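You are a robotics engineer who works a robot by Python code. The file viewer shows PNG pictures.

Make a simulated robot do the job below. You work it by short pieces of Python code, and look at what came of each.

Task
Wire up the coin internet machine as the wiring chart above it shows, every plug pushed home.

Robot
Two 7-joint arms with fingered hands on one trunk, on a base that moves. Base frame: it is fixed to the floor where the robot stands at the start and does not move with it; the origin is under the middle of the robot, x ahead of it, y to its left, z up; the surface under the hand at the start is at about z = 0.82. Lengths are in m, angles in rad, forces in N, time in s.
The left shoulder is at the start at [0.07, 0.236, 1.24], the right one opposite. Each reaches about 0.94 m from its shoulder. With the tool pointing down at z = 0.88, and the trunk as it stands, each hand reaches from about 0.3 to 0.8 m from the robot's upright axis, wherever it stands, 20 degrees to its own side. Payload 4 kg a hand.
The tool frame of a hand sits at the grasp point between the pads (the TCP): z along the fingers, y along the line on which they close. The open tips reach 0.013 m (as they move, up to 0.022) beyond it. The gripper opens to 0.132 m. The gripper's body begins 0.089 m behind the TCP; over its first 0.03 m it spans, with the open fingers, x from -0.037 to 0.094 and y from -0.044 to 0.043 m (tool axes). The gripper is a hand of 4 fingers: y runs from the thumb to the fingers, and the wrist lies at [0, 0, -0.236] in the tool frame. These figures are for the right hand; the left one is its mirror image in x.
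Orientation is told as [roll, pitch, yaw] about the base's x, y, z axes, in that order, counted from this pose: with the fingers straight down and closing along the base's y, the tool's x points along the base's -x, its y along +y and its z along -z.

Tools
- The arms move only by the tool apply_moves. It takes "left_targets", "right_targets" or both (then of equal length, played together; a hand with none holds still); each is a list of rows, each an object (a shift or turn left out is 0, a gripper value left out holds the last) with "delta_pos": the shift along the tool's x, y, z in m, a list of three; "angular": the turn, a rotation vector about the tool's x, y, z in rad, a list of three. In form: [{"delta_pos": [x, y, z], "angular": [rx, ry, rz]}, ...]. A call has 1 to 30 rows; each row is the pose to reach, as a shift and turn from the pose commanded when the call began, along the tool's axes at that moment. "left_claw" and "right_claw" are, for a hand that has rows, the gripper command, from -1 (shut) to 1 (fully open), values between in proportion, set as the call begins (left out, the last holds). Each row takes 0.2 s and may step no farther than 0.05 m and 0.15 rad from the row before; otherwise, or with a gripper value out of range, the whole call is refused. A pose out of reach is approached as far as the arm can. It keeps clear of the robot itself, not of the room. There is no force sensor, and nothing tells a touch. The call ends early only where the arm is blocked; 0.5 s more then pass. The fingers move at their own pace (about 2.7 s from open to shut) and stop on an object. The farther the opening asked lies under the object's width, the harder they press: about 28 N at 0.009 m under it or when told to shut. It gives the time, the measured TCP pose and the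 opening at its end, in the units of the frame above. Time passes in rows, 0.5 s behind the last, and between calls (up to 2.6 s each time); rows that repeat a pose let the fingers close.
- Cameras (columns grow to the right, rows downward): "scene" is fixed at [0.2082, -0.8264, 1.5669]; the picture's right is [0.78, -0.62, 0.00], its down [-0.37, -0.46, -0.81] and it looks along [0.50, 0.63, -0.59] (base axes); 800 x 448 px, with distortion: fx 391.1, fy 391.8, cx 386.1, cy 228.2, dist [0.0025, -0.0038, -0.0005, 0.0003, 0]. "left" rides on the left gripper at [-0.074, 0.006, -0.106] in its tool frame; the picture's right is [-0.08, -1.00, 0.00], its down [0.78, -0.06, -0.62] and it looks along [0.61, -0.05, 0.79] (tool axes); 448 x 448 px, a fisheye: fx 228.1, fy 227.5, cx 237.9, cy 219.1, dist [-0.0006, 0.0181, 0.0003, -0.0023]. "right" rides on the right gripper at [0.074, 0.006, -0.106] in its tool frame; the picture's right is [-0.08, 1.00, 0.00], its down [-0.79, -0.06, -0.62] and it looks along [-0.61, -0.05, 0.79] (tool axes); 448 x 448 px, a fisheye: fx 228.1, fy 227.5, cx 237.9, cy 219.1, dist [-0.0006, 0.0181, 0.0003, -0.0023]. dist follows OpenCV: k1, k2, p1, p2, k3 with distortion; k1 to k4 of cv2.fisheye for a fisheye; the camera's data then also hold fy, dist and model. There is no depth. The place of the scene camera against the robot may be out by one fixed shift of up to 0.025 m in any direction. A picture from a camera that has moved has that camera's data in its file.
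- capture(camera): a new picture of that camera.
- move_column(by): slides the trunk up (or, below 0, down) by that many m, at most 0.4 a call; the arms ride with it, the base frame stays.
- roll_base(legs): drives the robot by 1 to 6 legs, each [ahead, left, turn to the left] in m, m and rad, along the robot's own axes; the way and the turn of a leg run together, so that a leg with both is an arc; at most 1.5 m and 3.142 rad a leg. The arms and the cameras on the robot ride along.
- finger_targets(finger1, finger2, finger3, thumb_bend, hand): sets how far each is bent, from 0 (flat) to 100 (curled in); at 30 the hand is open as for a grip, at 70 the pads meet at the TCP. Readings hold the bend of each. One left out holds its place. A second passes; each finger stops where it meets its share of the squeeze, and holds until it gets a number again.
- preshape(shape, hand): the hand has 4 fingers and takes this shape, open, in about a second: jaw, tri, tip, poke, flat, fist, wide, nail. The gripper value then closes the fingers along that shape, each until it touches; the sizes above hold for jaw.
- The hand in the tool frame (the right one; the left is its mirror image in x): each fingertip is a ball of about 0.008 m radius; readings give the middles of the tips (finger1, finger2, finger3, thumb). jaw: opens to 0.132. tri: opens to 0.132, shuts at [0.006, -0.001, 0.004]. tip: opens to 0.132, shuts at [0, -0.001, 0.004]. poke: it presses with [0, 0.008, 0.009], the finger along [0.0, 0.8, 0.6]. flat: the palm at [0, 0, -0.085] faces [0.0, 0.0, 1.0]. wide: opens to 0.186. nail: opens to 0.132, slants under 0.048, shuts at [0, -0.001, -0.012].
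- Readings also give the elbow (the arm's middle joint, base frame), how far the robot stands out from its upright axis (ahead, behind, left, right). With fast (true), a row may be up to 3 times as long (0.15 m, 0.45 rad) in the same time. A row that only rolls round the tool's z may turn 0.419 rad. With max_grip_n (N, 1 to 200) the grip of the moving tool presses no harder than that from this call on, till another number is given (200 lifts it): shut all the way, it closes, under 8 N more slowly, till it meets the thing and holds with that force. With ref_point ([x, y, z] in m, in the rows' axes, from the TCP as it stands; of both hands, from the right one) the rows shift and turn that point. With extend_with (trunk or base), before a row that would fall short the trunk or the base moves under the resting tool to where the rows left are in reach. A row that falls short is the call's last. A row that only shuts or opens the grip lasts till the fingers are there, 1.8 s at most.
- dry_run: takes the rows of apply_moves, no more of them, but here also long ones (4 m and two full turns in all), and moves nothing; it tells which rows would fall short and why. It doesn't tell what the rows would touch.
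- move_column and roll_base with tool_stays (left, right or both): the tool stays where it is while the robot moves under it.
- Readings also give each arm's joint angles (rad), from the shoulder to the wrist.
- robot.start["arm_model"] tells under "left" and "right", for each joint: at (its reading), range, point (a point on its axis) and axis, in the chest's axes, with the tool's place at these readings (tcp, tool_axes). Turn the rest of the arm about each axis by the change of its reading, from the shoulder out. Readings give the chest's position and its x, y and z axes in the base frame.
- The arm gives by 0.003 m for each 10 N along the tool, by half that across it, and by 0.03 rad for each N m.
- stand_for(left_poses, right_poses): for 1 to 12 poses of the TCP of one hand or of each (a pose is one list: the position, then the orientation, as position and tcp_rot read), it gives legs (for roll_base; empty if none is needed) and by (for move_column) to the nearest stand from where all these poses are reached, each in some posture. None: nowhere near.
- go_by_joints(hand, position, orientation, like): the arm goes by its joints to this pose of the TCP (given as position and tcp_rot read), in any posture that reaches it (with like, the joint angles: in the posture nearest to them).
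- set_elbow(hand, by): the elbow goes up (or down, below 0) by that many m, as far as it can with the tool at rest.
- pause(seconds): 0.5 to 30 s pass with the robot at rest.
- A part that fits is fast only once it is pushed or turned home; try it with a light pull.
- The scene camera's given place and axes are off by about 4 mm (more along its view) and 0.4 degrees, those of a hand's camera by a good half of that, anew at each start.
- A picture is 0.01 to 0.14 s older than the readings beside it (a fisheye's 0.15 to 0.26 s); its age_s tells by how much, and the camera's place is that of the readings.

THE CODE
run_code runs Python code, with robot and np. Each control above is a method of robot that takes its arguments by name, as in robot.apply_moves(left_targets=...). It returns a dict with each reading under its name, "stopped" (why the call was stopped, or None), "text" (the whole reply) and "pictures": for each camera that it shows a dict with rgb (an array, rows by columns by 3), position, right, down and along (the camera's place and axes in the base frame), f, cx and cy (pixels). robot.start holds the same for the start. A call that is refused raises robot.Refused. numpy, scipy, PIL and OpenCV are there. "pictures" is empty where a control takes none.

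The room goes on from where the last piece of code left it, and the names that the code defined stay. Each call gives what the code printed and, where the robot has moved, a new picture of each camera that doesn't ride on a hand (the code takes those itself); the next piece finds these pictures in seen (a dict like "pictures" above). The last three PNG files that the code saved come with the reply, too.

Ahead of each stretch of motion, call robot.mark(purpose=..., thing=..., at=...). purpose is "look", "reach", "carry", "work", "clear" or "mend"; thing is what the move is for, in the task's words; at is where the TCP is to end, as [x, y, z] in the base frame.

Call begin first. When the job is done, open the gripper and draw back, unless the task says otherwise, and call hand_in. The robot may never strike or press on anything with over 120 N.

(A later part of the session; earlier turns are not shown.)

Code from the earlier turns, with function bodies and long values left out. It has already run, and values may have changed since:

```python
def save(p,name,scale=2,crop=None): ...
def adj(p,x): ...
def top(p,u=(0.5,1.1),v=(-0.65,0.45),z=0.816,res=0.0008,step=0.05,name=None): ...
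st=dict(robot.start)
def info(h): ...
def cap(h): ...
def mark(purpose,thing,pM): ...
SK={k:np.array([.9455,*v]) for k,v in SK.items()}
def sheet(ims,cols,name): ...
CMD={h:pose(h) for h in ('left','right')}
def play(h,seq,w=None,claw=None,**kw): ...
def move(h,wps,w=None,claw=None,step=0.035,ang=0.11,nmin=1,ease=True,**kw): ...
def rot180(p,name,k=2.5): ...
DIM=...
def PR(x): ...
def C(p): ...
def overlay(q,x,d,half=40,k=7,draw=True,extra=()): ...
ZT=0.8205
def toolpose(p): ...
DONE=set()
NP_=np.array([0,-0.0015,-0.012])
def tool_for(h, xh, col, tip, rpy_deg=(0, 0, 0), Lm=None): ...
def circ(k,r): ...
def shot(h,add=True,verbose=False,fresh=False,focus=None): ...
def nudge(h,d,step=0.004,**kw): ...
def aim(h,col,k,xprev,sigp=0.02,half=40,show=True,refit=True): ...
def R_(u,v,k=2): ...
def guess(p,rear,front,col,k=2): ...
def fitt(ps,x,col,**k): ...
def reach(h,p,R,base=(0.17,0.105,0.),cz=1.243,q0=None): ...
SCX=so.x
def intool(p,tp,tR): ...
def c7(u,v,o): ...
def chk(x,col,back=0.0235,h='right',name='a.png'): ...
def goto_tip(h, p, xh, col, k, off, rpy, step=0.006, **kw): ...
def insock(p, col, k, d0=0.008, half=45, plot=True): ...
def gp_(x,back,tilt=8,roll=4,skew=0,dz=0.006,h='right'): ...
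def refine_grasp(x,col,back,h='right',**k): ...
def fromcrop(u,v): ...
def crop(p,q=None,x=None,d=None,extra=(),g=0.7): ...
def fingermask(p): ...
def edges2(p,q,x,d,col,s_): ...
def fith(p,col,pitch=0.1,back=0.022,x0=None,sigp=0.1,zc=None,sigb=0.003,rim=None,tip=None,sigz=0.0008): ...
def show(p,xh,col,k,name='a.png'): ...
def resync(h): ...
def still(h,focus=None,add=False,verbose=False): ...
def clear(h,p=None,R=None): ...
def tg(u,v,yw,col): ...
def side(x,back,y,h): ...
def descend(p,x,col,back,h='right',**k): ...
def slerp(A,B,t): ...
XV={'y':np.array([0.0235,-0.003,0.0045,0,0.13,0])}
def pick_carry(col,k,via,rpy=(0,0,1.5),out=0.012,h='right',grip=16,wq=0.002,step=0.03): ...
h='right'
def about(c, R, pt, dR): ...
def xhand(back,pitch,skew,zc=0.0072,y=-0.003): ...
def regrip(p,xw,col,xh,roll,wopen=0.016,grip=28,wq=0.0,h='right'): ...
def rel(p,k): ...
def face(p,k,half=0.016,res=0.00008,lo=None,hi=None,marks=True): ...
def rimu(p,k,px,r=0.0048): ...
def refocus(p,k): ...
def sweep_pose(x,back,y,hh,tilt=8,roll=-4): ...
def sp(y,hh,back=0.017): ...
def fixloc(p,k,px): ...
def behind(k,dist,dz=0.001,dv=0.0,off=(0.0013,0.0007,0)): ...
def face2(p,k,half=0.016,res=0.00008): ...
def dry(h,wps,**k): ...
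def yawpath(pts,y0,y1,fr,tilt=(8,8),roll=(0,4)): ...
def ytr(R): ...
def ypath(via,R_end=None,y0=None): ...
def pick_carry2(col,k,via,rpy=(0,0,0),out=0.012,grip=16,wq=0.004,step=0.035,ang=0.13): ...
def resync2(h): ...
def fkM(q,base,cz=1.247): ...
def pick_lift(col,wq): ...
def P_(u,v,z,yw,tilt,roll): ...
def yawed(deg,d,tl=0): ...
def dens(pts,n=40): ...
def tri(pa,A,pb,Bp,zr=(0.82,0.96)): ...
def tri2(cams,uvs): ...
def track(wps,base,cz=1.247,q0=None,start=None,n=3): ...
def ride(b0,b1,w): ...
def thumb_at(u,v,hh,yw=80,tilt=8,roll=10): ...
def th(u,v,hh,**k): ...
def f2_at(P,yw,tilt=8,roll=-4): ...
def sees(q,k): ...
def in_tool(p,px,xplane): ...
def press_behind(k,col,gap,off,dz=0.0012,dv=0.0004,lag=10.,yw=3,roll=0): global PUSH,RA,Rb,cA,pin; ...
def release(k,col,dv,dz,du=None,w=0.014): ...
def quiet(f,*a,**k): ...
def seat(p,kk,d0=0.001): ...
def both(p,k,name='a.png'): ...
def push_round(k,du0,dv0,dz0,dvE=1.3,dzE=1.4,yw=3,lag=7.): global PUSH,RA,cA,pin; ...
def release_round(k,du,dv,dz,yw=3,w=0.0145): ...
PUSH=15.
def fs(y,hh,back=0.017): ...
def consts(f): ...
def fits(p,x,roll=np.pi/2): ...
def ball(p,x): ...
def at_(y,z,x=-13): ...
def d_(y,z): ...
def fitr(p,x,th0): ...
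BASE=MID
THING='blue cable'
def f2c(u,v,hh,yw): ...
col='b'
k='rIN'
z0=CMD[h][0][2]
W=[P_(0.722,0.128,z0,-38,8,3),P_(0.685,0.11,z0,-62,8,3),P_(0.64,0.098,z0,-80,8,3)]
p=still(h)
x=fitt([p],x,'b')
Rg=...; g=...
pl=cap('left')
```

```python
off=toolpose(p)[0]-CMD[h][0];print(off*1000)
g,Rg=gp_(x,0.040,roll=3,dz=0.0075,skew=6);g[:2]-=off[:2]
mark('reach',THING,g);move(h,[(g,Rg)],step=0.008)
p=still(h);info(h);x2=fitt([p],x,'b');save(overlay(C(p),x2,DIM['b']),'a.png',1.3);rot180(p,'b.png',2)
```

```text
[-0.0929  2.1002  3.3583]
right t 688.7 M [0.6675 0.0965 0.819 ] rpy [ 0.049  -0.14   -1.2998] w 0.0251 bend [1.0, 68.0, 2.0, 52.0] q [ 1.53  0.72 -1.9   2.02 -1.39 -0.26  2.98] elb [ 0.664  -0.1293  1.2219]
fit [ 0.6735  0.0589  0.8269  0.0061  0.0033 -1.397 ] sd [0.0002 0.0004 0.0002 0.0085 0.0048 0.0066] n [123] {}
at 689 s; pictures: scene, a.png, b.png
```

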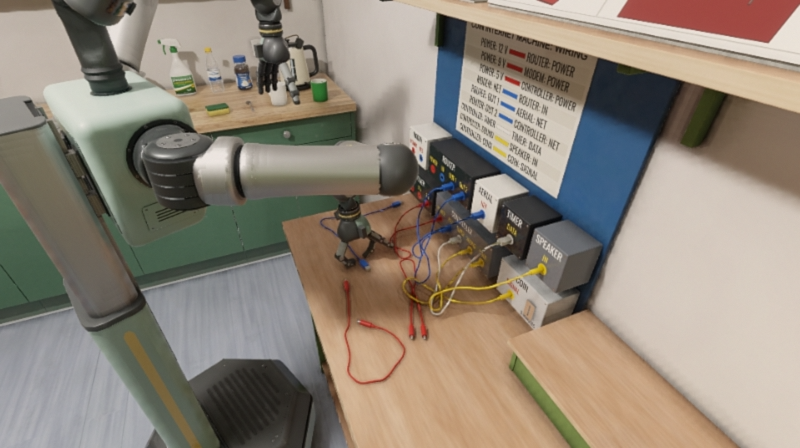

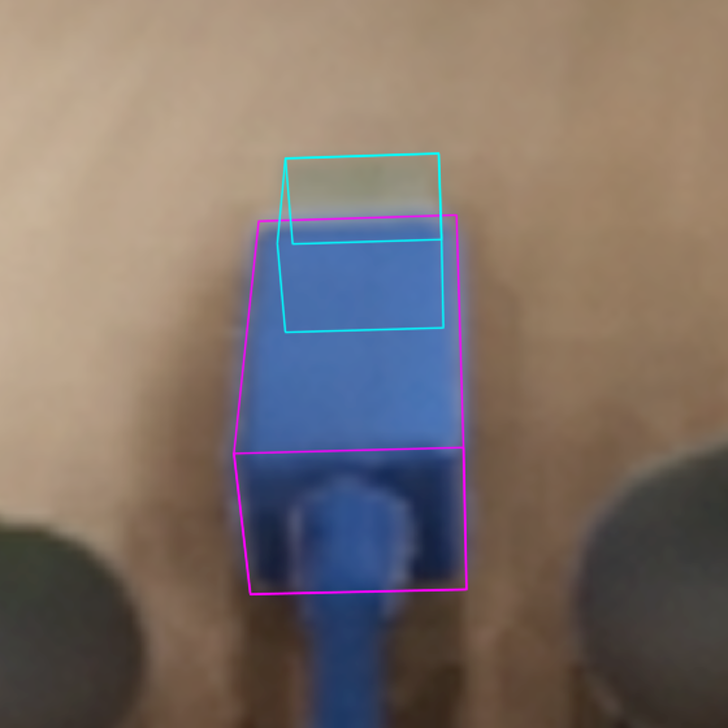

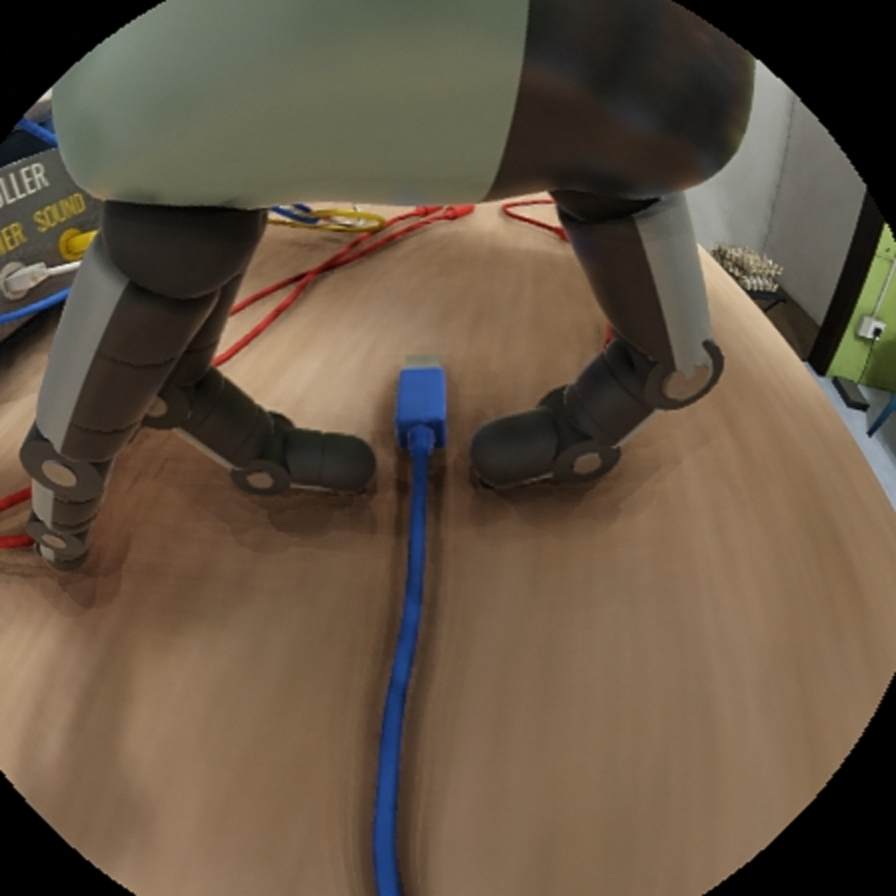

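```python
x=x2;off=toolpose(p)[0]-CMD[h][0];print(off*1000)
g,Rg=gp_(x,0.0233,roll=3,dz=0.0062,skew=4.5);g[:2]-=off[:2];print(track([(g,Rg)],BASE,start=CMD[h]))
mark('reach',THING,g);move(h,[(g,Rg)],step=0.008)
p=still(h);info(h)
def pinchchk(p,x,col,back):
    tp,tR=toolpose(p);x=fitt([p],x,col);c=x[:3]+PR(x)@[-back,0,0];pn=tp+tR@NP_
    print('tool-cmd mm',((tp-CMD[h][0])*1000).round(1),'tips h',[float(round((tp+tR@t)[2]-ZT,4)) for t in np.array(st[h+'_fingertips'])],'pinch-plug (plug axes) mm',(PR(x).T@(pn-c)*1000).round(1),'skew',ytr(tR)[0]-np.degrees(x[5]));rot180(p,'a.png',2);return x
x=pinchchk(p,x,'b',0.0236)
via=[(0.70,0.11,0.88,-55),(0.76,0.145,0.98,-15),(0.83,0.148,1.02,2)]
pt,Rt=tool_for(h,XV[col],col,SK[k]-[0.012,0,0],(0,0,3))
print(track(ypath(via,Rt)+[(pt,Rt),(pt+[0.035,0,0],Rt)],BASE,start=CMD[h]))
```

```text
[-1.3444  0.5437  3.188 ]
(0, np.float64(0.05), np.float64(0.74), array([ 1.54,  0.74, -1.95,  1.99, -1.34, -0.26,  2.94]))
right t 690.2 M [0.6728 0.0833 0.8185] rpy [ 0.049  -0.143  -1.3268] w 0.0243 bend [1.0, 68.0, 2.0, 53.0] q [ 1.59  0.74 -2.    2.02 -1.32 -0.24  2.98] elb [ 0.6631 -0.1382  1.2412]
fit [ 0.674   0.059   0.8269  0.0014  0.0026 -1.4026] sd [0.0001 0.0003 0.0002 0.008  0.0048 0.0055] n [128] {}
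tool-cmd mm [0.4 2.4 4.3] tips h [0.0121, 0.0103, 0.0182, 0.0106] pinch-plug (plug axes) mm [-1.3  1.5  4. ] skew 4.7322955458957665
(0, np.float64(0.06), np.float64(0.74), array([ 1.87,  0.49, -2.03,  1.07, -1.28,  0.29,  0.93]))
at 690 s; pictures: scene, a.png
```

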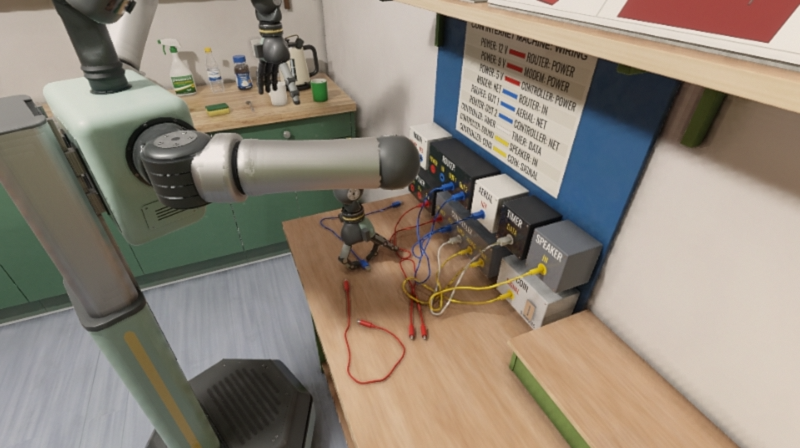

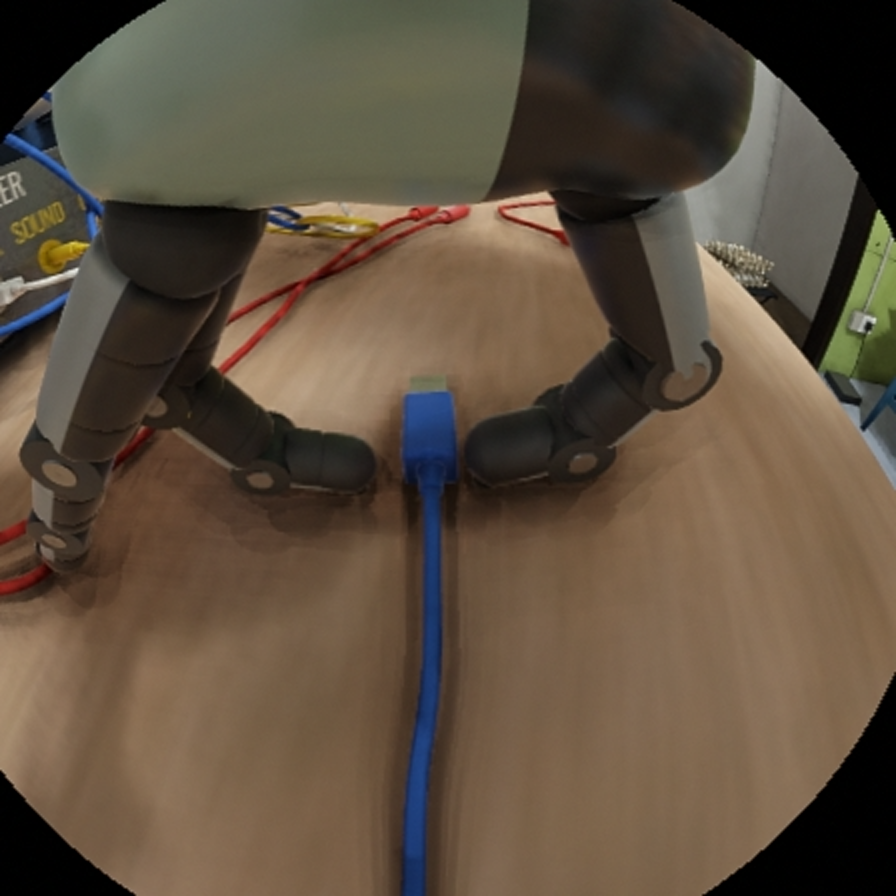

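```python
c0,Rr=CMD[h];play(h,[(c0+PR(x)@[0.0015,-0.0012,-0.0017],Rr)])
p=pick_carry2(col,k,via,rpy=(0,0,3),wq=0.004)
xh=fith(p,col,0.157,0.0236,x0=XV[col]);show(p,xh,col,k)
```

```text
shut 0.0121
lifted 0.0105
right t 697.5 M [0.8949 0.1394 1.0005] rpy [ 0.049  -0.16    0.0392] w 0.0089 bend [27.0, 73.0, 26.0, 56.0] q [ 2.01  0.57 -2.15  1.38 -1.19  0.3   1.13] elb [ 0.6536 -0.0896  1.3595]
rings [('mPOW', 66, 0.0119), ('rPOW', 41, 0.0121)] n [-0.0003 -0.0003  0.0007  0.0006 -0.0007  0.0004]
in hand [ 0.0222 -0.0034  0.0054] deg [-3.2  7.9 -2.9] sd deg [1.2 0.9 0.6] back 0.0224 z at pinch 0.0085 (0.0077) n 80
tip-socket mm [-13.8  -2.7   2. ] plug deg [ 0.1 -1.2 -0.2] tool-cmd mm [ 0.5 -0.5  1.2]
at 698 s; pictures: scene, b.png, a.png
```

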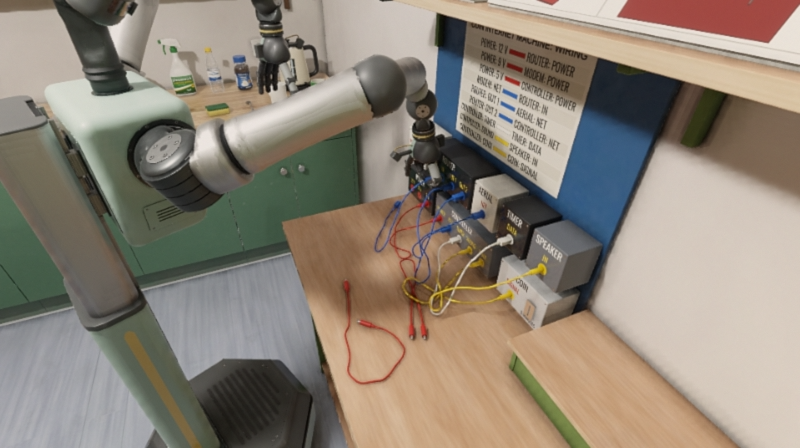

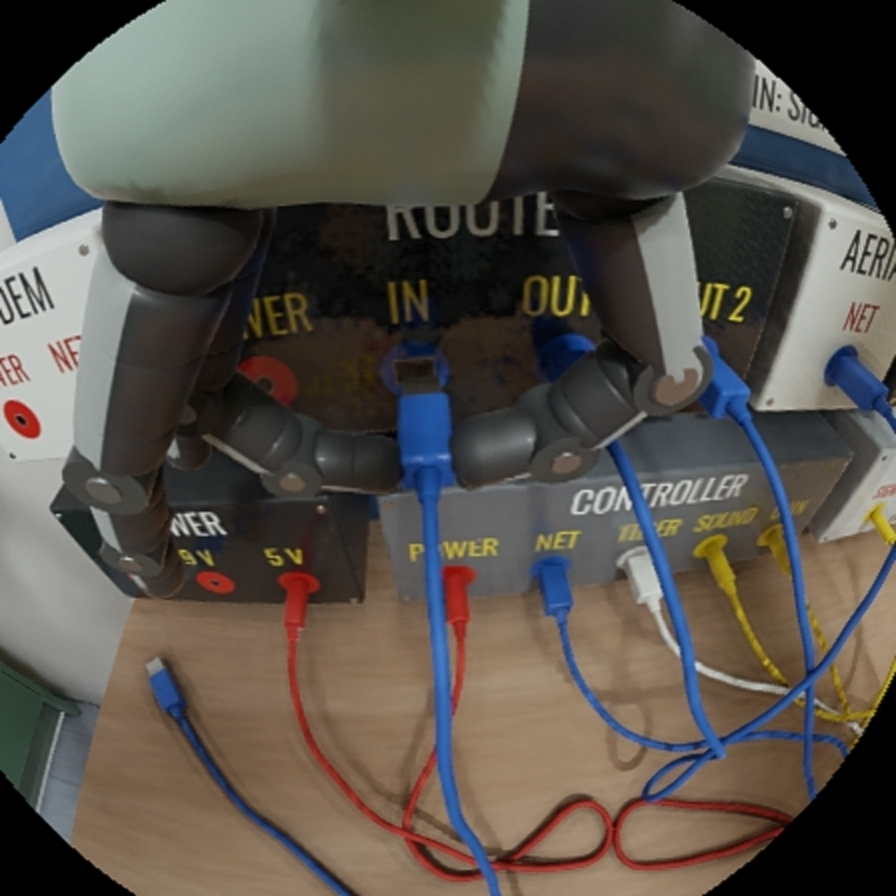

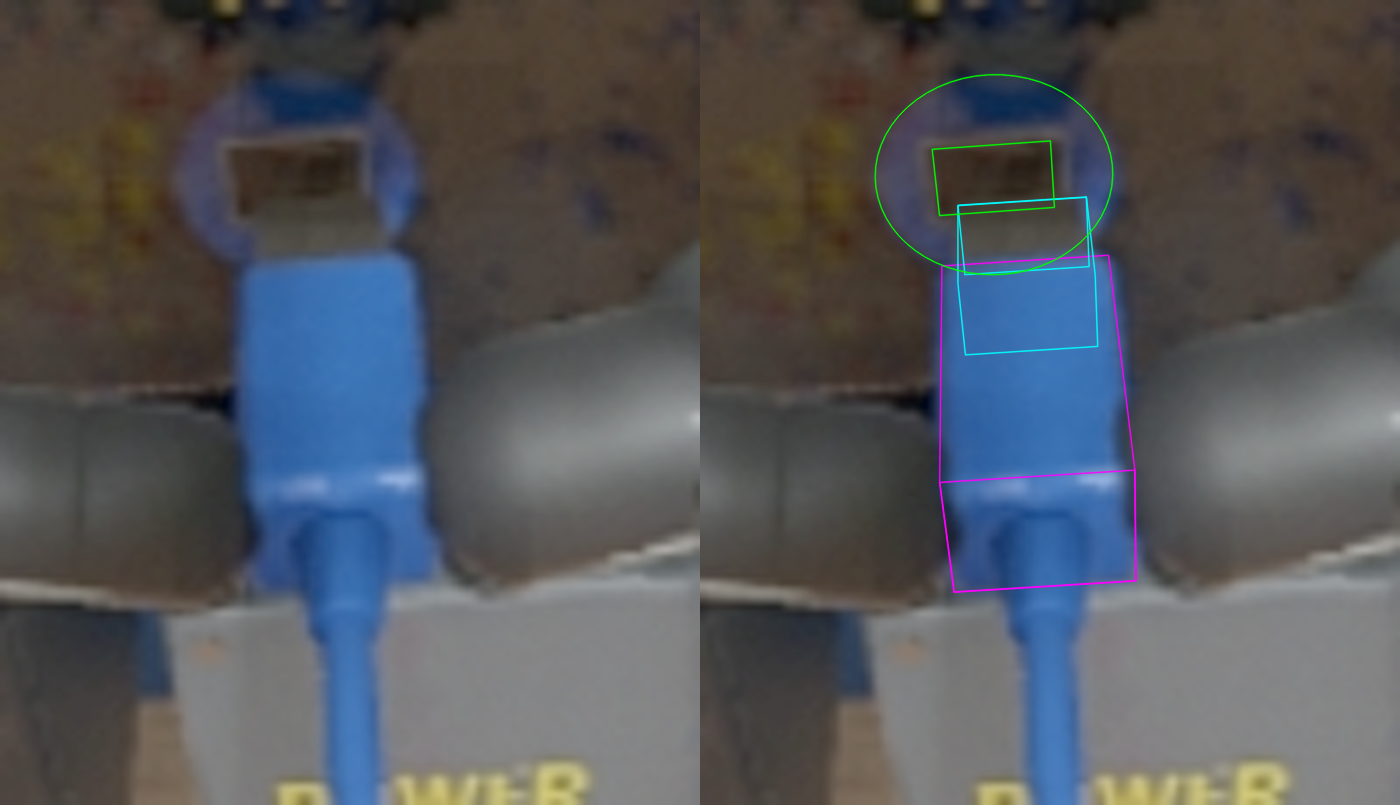

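```python
fixloc(p,k,(296.5,179));show(p,xh,col,k,'b.png')
goto_tip(h,p,xh,col,k,[-0.0022,0,-0.0003],(0,0,1.0))
p=still(h,k,verbose=True);e=show(p,xh,col,k);print(clear(h,*toolpose(p)))
import os;os.remove('b.png')
```

```text
tip-socket mm [-13.8  -2.4   2.1] plug deg [ 0.2 -1.2 -0.2] tool-cmd mm [ 0.6 -0.2  1.3]
rings [('mPOW', 49, 0.0118), ('rIN', 50, 0.0121), ('9V', 42, 0.0122)] n [-0.0002  0.0006  0.0002  0.0006 -0.0014  0.0013]
tip-socket mm [-1.8 -0.9 -0.9] plug deg [0.4 0.3 0.8] tool-cmd mm [ 1.  -0.9  0.9]
[54.4 28.8  8.6 28.3]
at 699 s; pictures: scene, a.png
```

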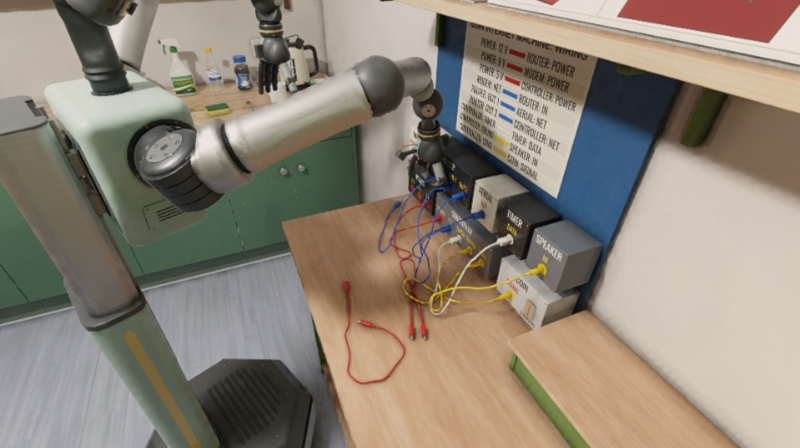

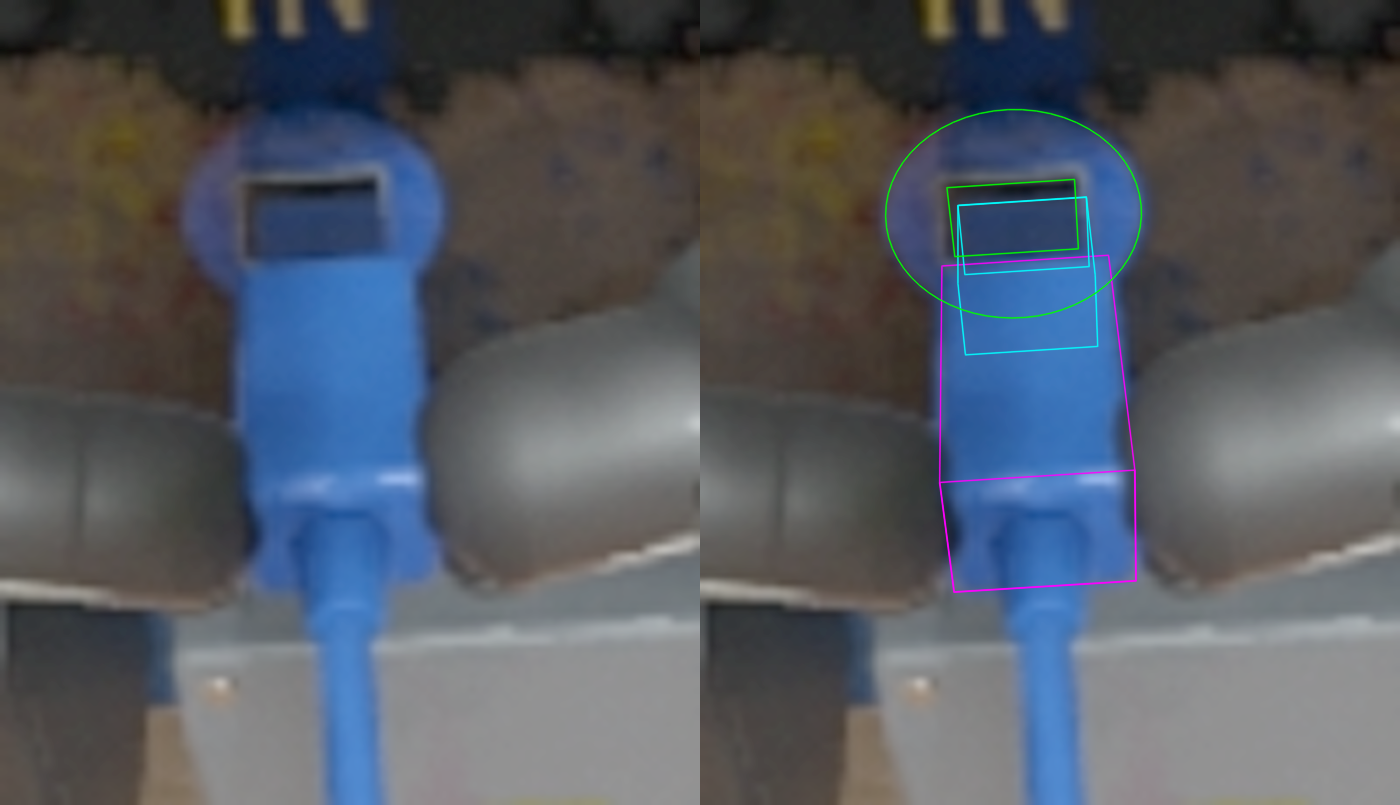

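```python
cA,RA=CMD[h];cA=cA.copy();pin=cA+RA@NP_
mark('work',THING,cA+[0.013,0,0])
play(h,[yawed(0,[0.2,0.9,0.5]),yawed(0,[2.8,0.9,0.5]),yawed(0,[5.3,0.9,0.5])])
play(h,[yawed(0.7,[8,1.3,0.5],-0.3),yawed(1.5,[10.5,1.9,0.5],-0.6),yawed(2.2,[13,1.9,0.5],-1)],w=0.0,max_grip_n=24)
p=still(h,k,verbose=True);print(rel(p,k),clear(h,*toolpose(p)),((toolpose(p)[0]-CMD[h][0])*1000).round(1),st['right_grip_width'])
xw=insock(p,col,k,d0=0.005);gap=SK[k][0]-xw[0]
if gap<0.0075:
    play(h,[yawed(2,[9.5,1.3,0.3],-0.3)]);play(h,[CMD[h]],w=0.017)
    p=still(h,k,verbose=True);off=(toolpose(p)[0]-CMD[h][0])*1000;print(rel(p,k),off.round(1),st['right_grip_width'])
    xw=insock(p,col,k,d0=0.0055)
```

```text
rings [('rIN', 55, 0.0121), ('9V', 42, 0.0121)] n [-0.0002 -0.0002 -0.0003  0.0013 -0.0004 -0.0008]
[-28.   -0.7   3.6] [48.5 21.2  3.7 19.1] [-3.2 -2.8  1.2] 0.008
rIN gap mm 4.4 (sd 0.4) pitch -3.4 (sd 1.2) yaw 2.6 n 126
rings [('mPOW', 52, 0.0119), ('rIN', 55, 0.0121)] n [-0.0004 -0.0003  0.0001  0.0002  0.0001 -0.0001]
[-28.6   2.3   4.1] [-0.3  0.9  1.9] 0.0161
rIN gap mm 6.7 (sd 0.4) pitch 0.2 (sd 0.8) yaw 0.1 n 126
at 705 s; pictures: scene, a.png
```

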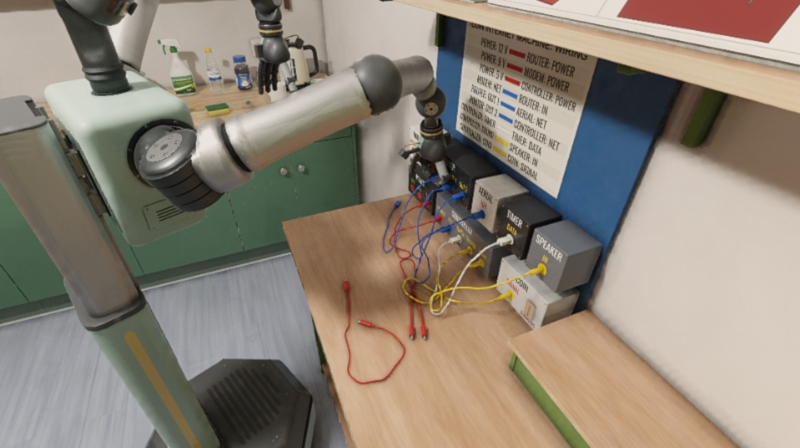

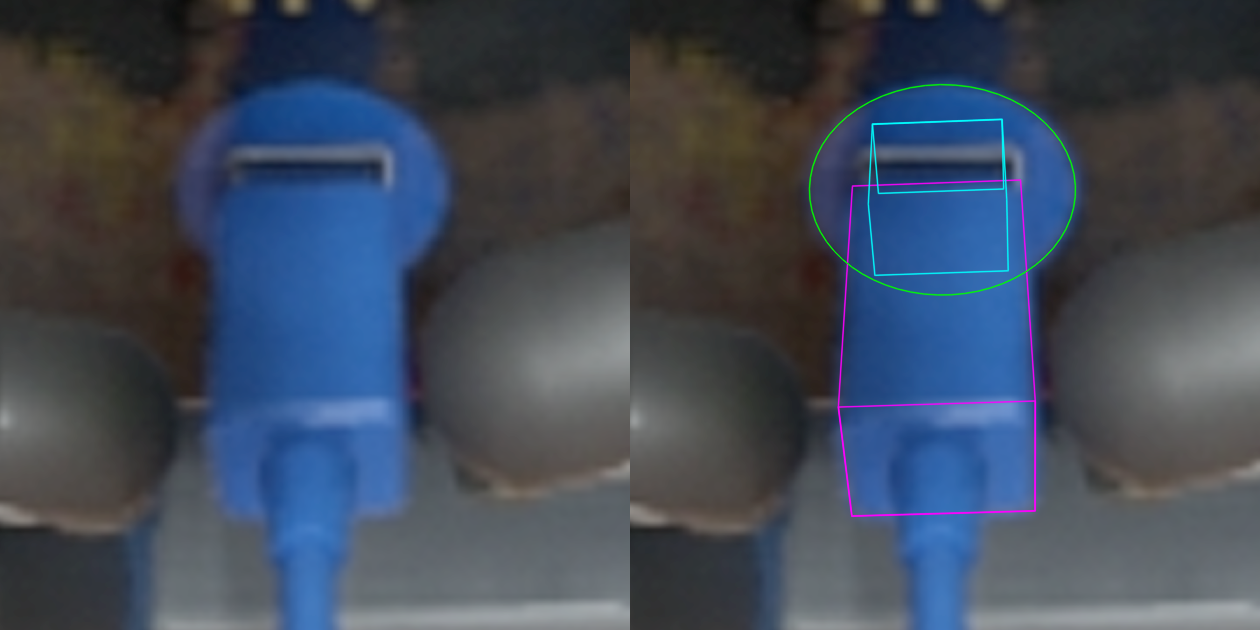

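```python
p=press_behind(k,'b',0.0066,off-[0,0.3,0.2],dz=0.0003,dv=0.0006)
```

```text
rings [('mNET', 41, 0.0118), ('rIN', 54, 0.0121)] n [-0.0008  0.0005  0.0006  0.0004 -0.0001  0.0016]
[-34.3   0.6  -0.5] [51.5 27.   6.4 25.8] [-11.1   0.8   0.8]
rIN gap mm 0.6 (sd 0.5) pitch -1.1 (sd 1.1) yaw -0.3 n 90
rIN cam rel [-120.    3.   84.]
at 709 s; pictures: scene, a.png
```

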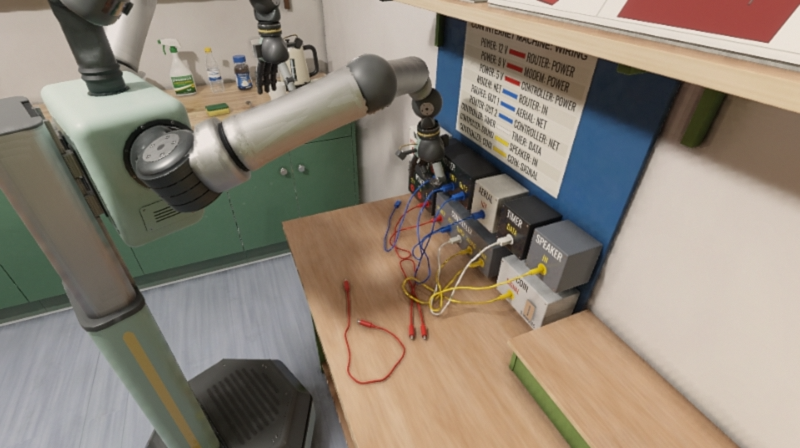

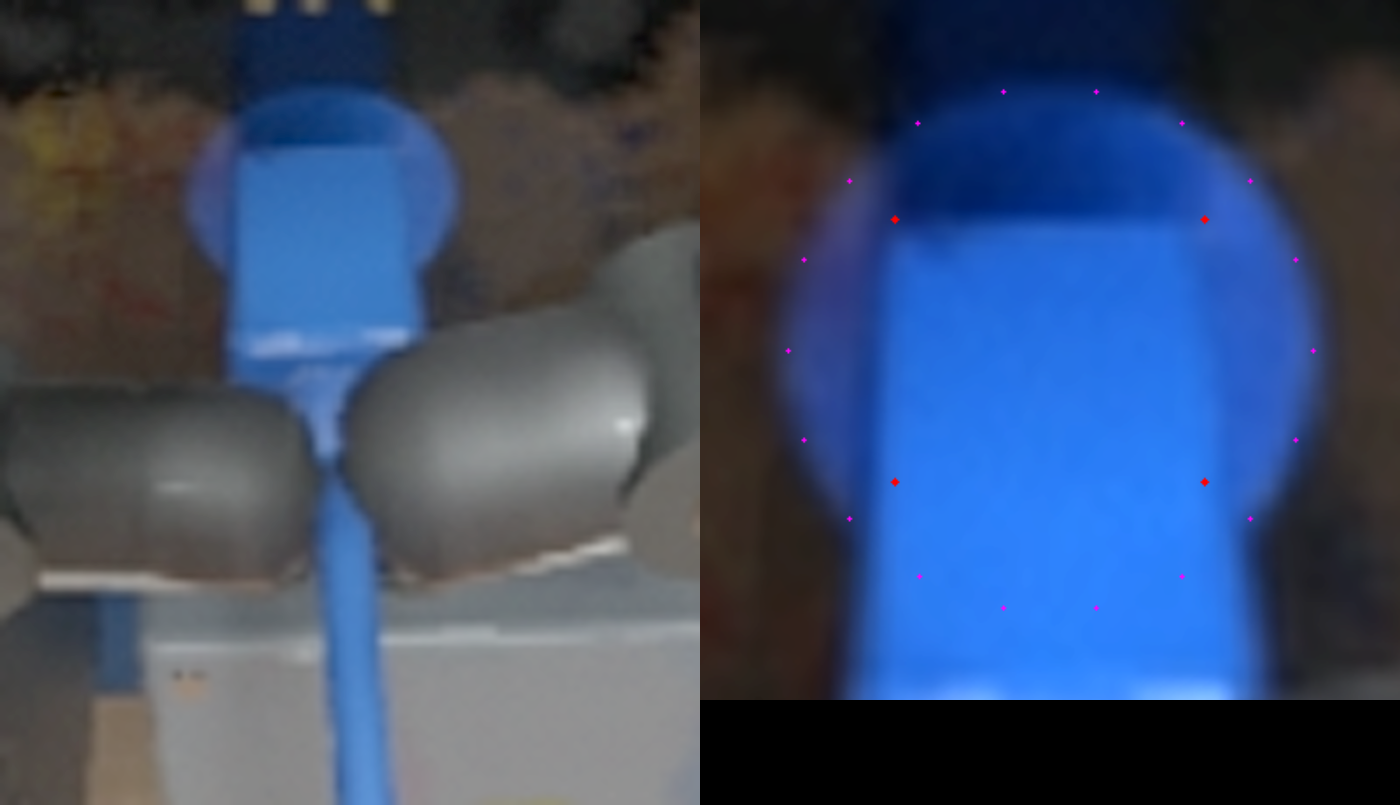

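```python
mark('clear',THING,CMD[h][0]-[0.009,0,0])
p=release(k,'b',0.0,-0.3,du=PUSH-9.5)
ps=adj(cap('scene'),SCX);top(ps,u=(0.5,1.0),v=(-0.35,0.42),z=ZT+0.003,res=0.0007,name='b.png')
pl=cap('left');top(pl,u=(0.5,1.0),v=(-0.2,0.42),z=ZT+0.003,res=0.0007,name='c.png')
```

```text
rings [('rIN', 51, 0.0121), ('12V', 56, 0.0122)] n [ 0.0002  0.001  -0.0003  0.002  -0.001  -0.0003]
[-31.9   0.7  -0.9] [0.7 0.6 0.8]
rIN gap mm 1.5 (sd 0.4) pitch 2.0 (sd 0.7) yaw -0.5 n 121
rIN cam rel [-120.    3.   81.]
at 712 s; pictures: scene, a.png, b.png, c.png
```

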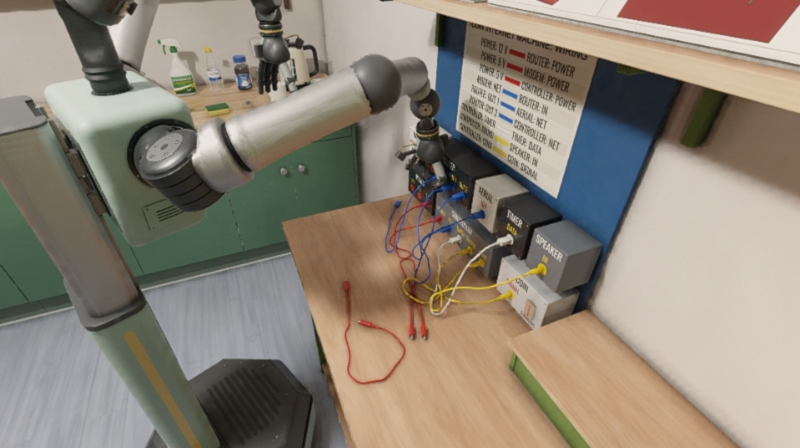

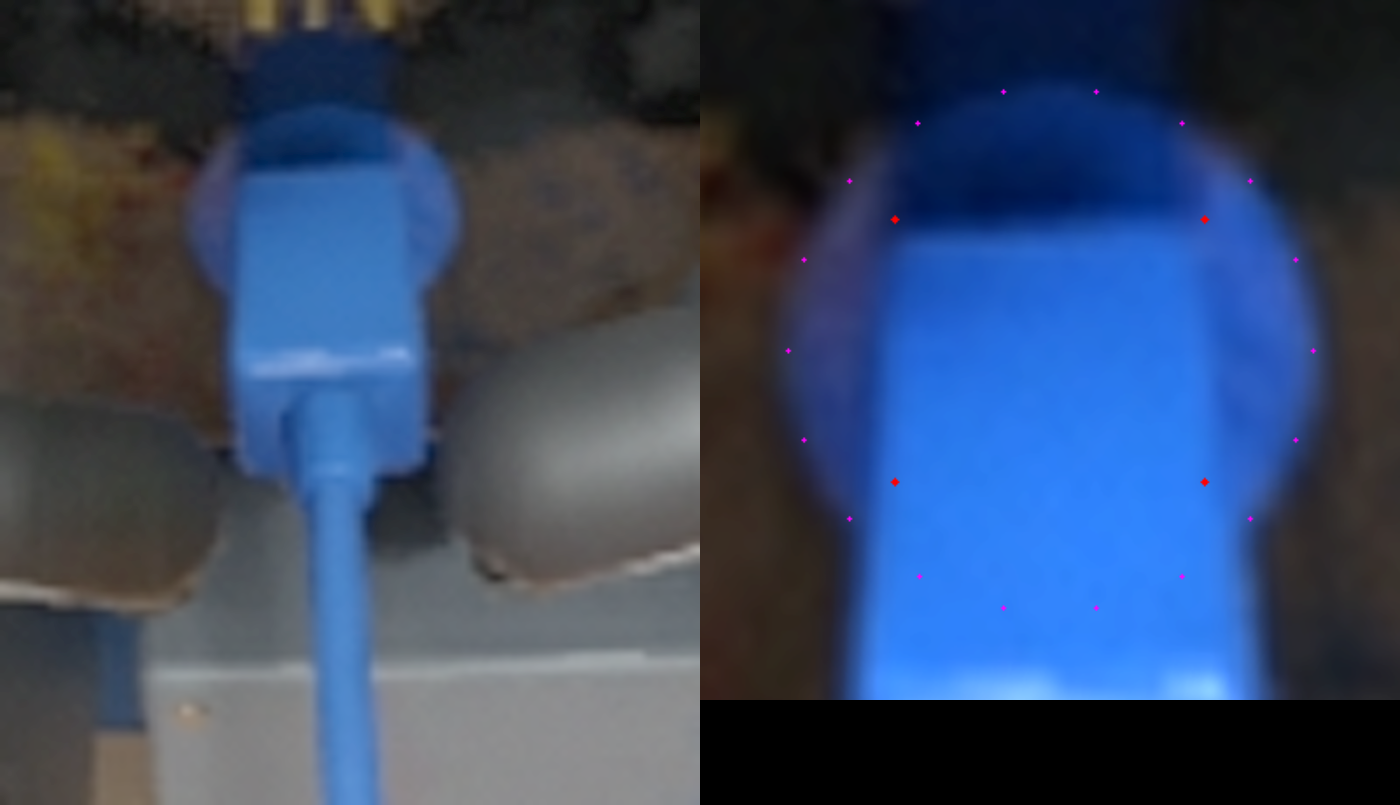

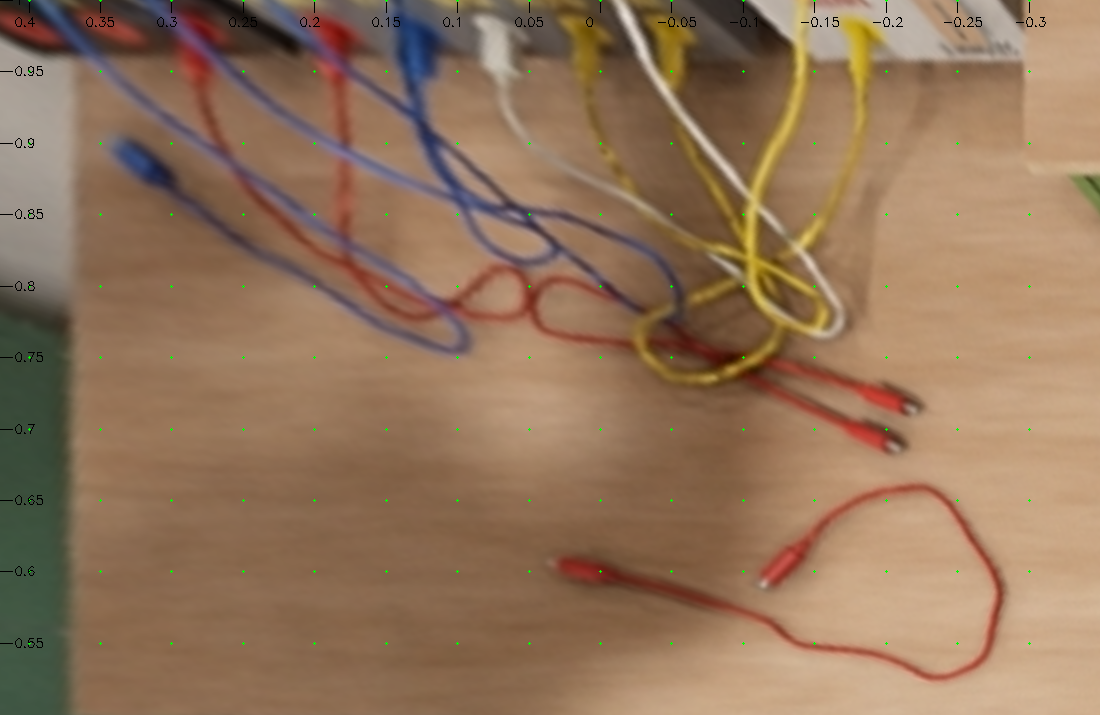

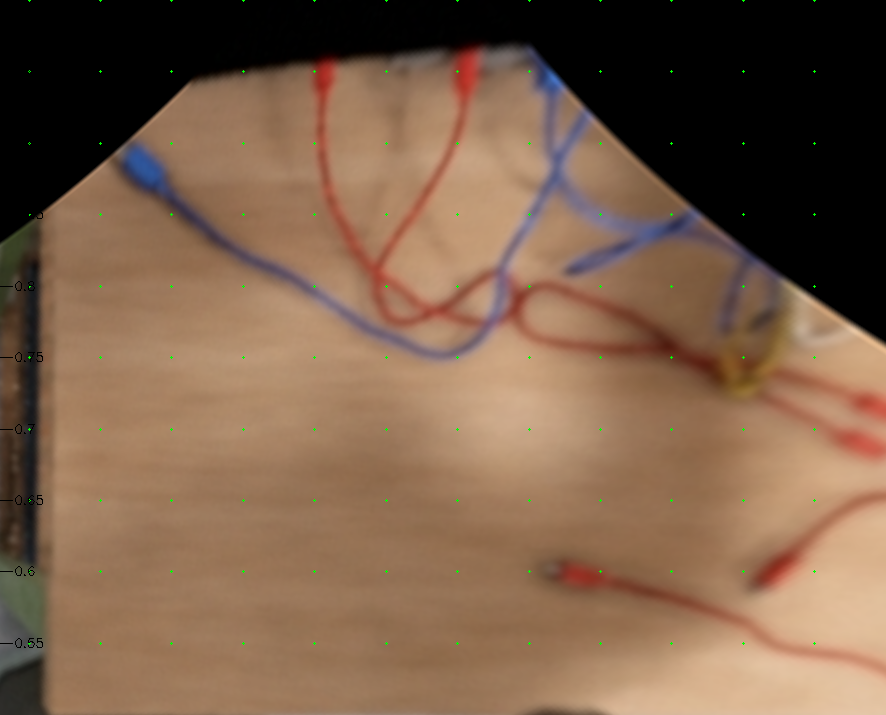

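```python
DONE.add('rIN');rot180(p,'a.png',2)
x0=np.array([0.893,0.327,ZT+0.0074,np.pi/2,0,np.radians(50)])
xa=fits(p,x0);xa=fits(p,xa);xb=fitt([p],np.r_[xa[:2],ZT+0.0063,0,0,xa[5]],'b')
sheet([overlay(C(p),xa,DIM['b'],half=25,k=10,draw=False),overlay(C(p),xa,DIM['b'],half=25,k=10),overlay(C(p),xb,DIM['b'],half=25,k=10)],3,'b.png');print(np.degrees(xa[5]))
g,Rg=gp_(xa,0.022,roll=0,skew=-5,dz=0.0078)
print(g,track([(g+[0,0,0.02],Rg),(g,Rg),P_(0.76,0.30,0.86,85,8,3),P_(0.60,0.27,0.825,135,8,3)],BASE,start=CMD[h]))
```

```text
fit [0.8916 0.326  0.8279 1.5712 0.0001 0.8454] sd [0.0003 0.0004 0.0003 0.0095 0.005  0.0199] n [65] {}
fit [0.8916 0.326  0.8279 1.5711 0.0001 0.846 ] sd [0.0003 0.0004 0.0003 0.0095 0.005  0.0199] n [65] {}
fit [0.8921 0.3272 0.8268 0.0061 0.     0.8626] sd [0.0003 0.0004 0.0003 0.0098 0.005  0.0207] n [64] {}
48.47100476209943
[0.8772 0.3117 0.8164] (0, np.float64(0.18), np.float64(0.49), array([ 1.56,  0.36, -1.92,  1.78, -1.13,  0.04, -0.58]))
at 712 s; pictures: a.png, b.png
```

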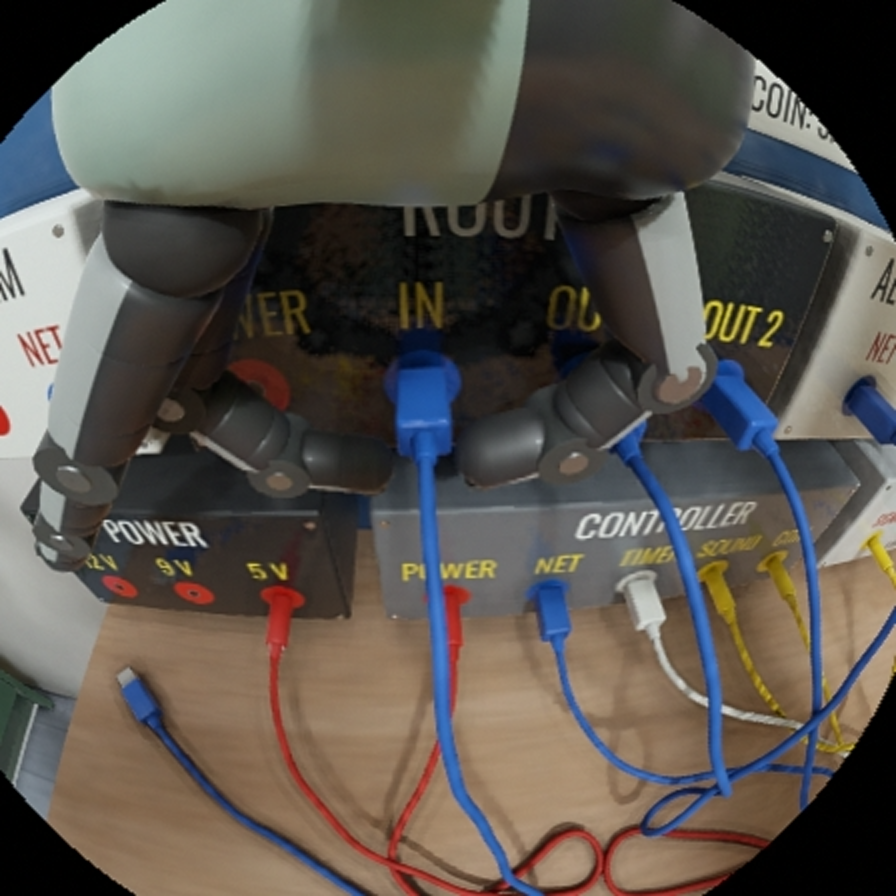

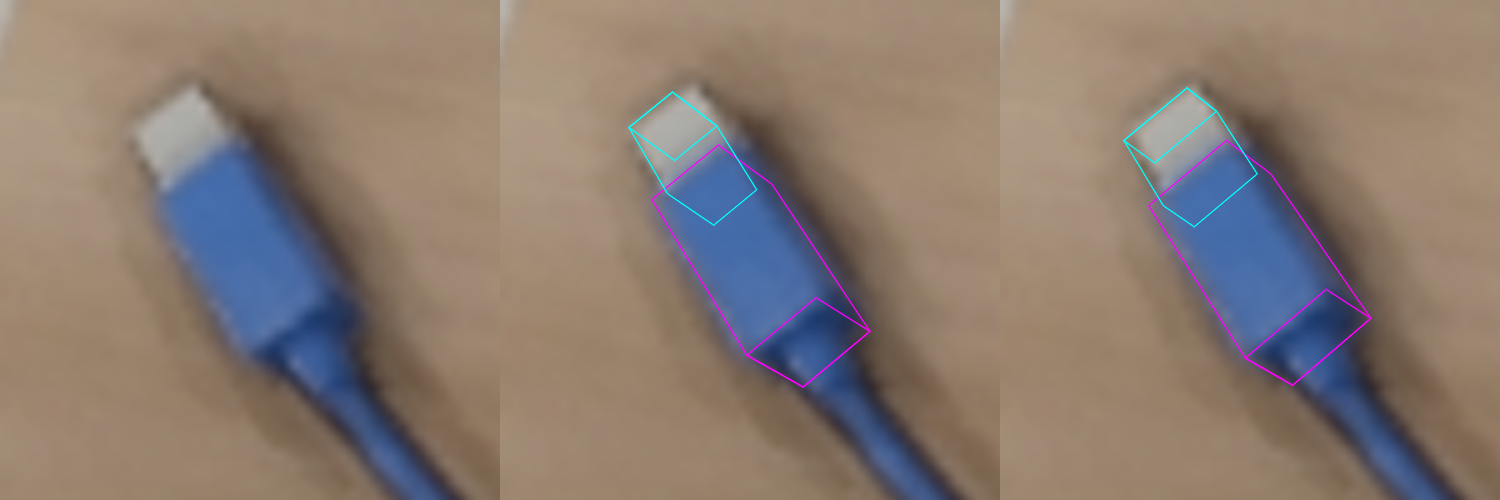

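```python
x=xb;g,Rg=gp_(x,0.023,roll=1,skew=-4,dz=0.007);c0=CMD[h][0].copy()
wps=[(c0+[-0.012,0,0.022],CMD[h][1]),P_(0.862,0.21,1.02,12,9,1),P_(0.85,0.295,0.94,35,8,1),(g+[-0.004,0,0.045],Rg),(g+[0,0,0.02],Rg)]
r=track(wps,BASE,start=CMD[h]);print(r);assert r[0]<0.002
mark('reach',THING,g)
move(h,wps[:1],step=0.015,ease=False);move(h,wps[1:],step=0.03,ang=0.13,w=0.024);info(h)
p=still(h);x=fitt([p],x,'b');x=fitt([p],x,'b');rot180(p,'a.png',2);save(overlay(C(p),x,DIM['b']),'b.png',1)
```

```text
(0, np.float64(0.17), np.float64(0.5), array([ 1.47,  0.05, -1.85,  0.57, -1.19,  0.18,  0.16]))
right t 715.4 M [0.8767 0.3115 0.8364] rpy [ 0.019  -0.139   0.7922] w 0.0213 bend [0.0, 68.0, 0.0, 52.0] q [ 1.64  0.09 -2.24  0.87 -0.92  0.41  0.52] elb [0.6567 0.0806 1.2476]
fit [0.8931 0.3267 0.8266 0.012  0.0026 0.8188] sd [0.0002 0.0002 0.0003 0.0071 0.0049 0.0054] n [124] {}
fit [0.8931 0.3267 0.8266 0.012  0.0026 0.8187] sd [0.0002 0.0002 0.0003 0.0071 0.0049 0.0054] n [124] {}
at 716 s; pictures: scene, a.png, b.png
```

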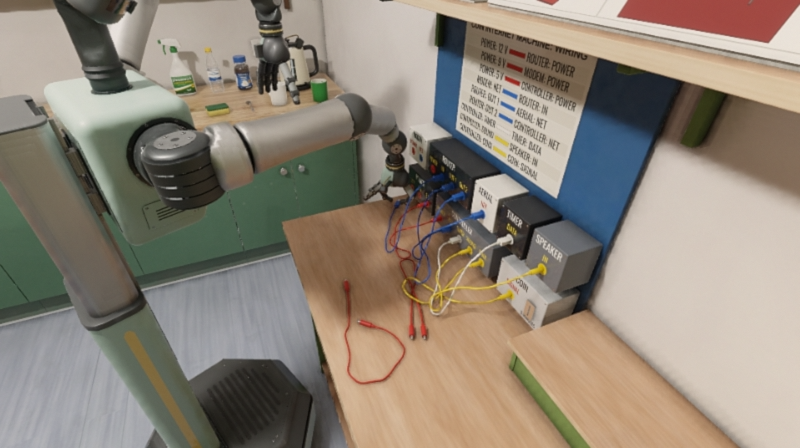

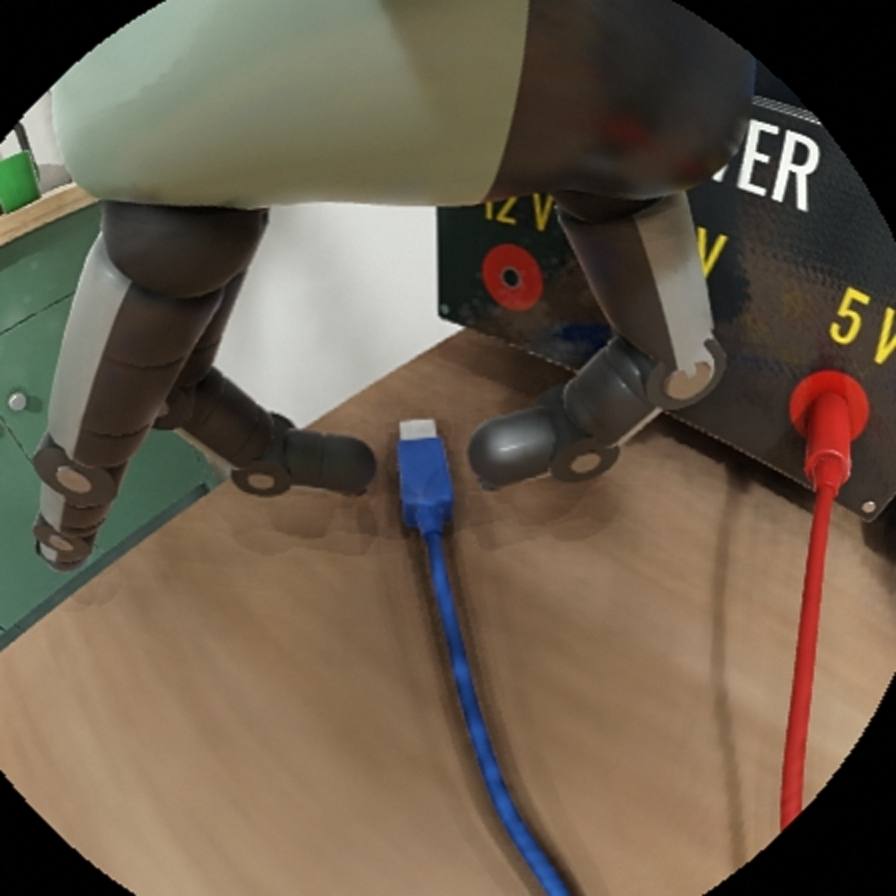

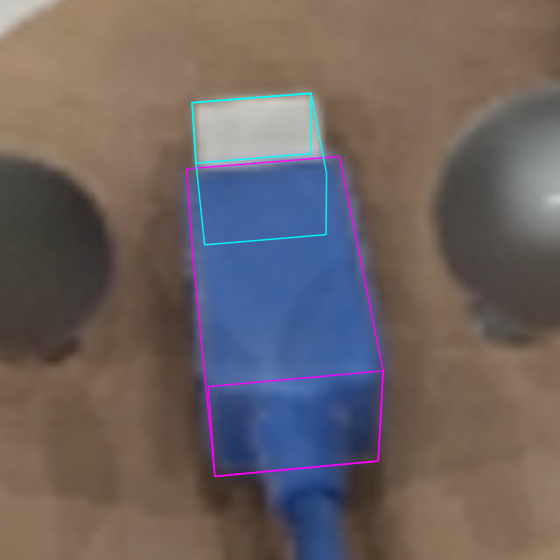

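```python
off=toolpose(p)[0]-CMD[h][0]
g,Rg=gp_(x,0.021,roll=2,skew=-1,dz=0.007);g[:2]-=off[:2]
e=P_(0.605,0.265,g[2]+0.0005,112,8,2)
W=[P_(0.83,0.305,0.85,55,8,3),P_(0.72,0.30,0.865,85,8,3),P_(0.62,0.27,0.845,108,8,2),(e[0]+[0,0,0.008],e[1]),e]
r=track(W,BASE,start=(g,Rg));print(r);assert r[0]<0.002
move(h,[(g+[0,0,0.01],Rg),(g,Rg)],step=0.008)
play(h,[CMD[h]],w=0.004,max_grip_n=5);print('shut',st['right_grip_width'])
mark('carry',THING,e[0])
move(h,[(g+[-0.002,0,0.016],Rg)],step=0.008,ease=False);print('lifted',st['right_grip_width'])
assert st['right_grip_width']>0.008
move(h,W[:-1],step=0.03,ang=0.12);move(h,W[-1:],step=0.005)
p=still(h);rot180(p,'a.png',2);pl=cap('left');top(pl,u=(0.48,1.0),v=(-0.2,0.42),z=ZT+0.003,res=0.0007,name='c.png');info(h)
```

```text
(0, np.float64(0.28), np.float64(0.43), array([ 1.5 ,  0.43, -1.88,  1.84, -1.13, -0.08, -0.2 ]))
shut 0.0139
lifted 0.0118
right t 723.7 M [0.605  0.2658 0.82  ] rpy [ 0.064  -0.132   1.9492] w 0.0113 bend [17.0, 72.0, 22.0, 90.0] q [ 1.75  0.33 -2.18  1.89 -0.87  0.07 -0.07] elb [ 0.6703 -0.001   1.288 ]
at 724 s; pictures: scene, a.png, c.png
```

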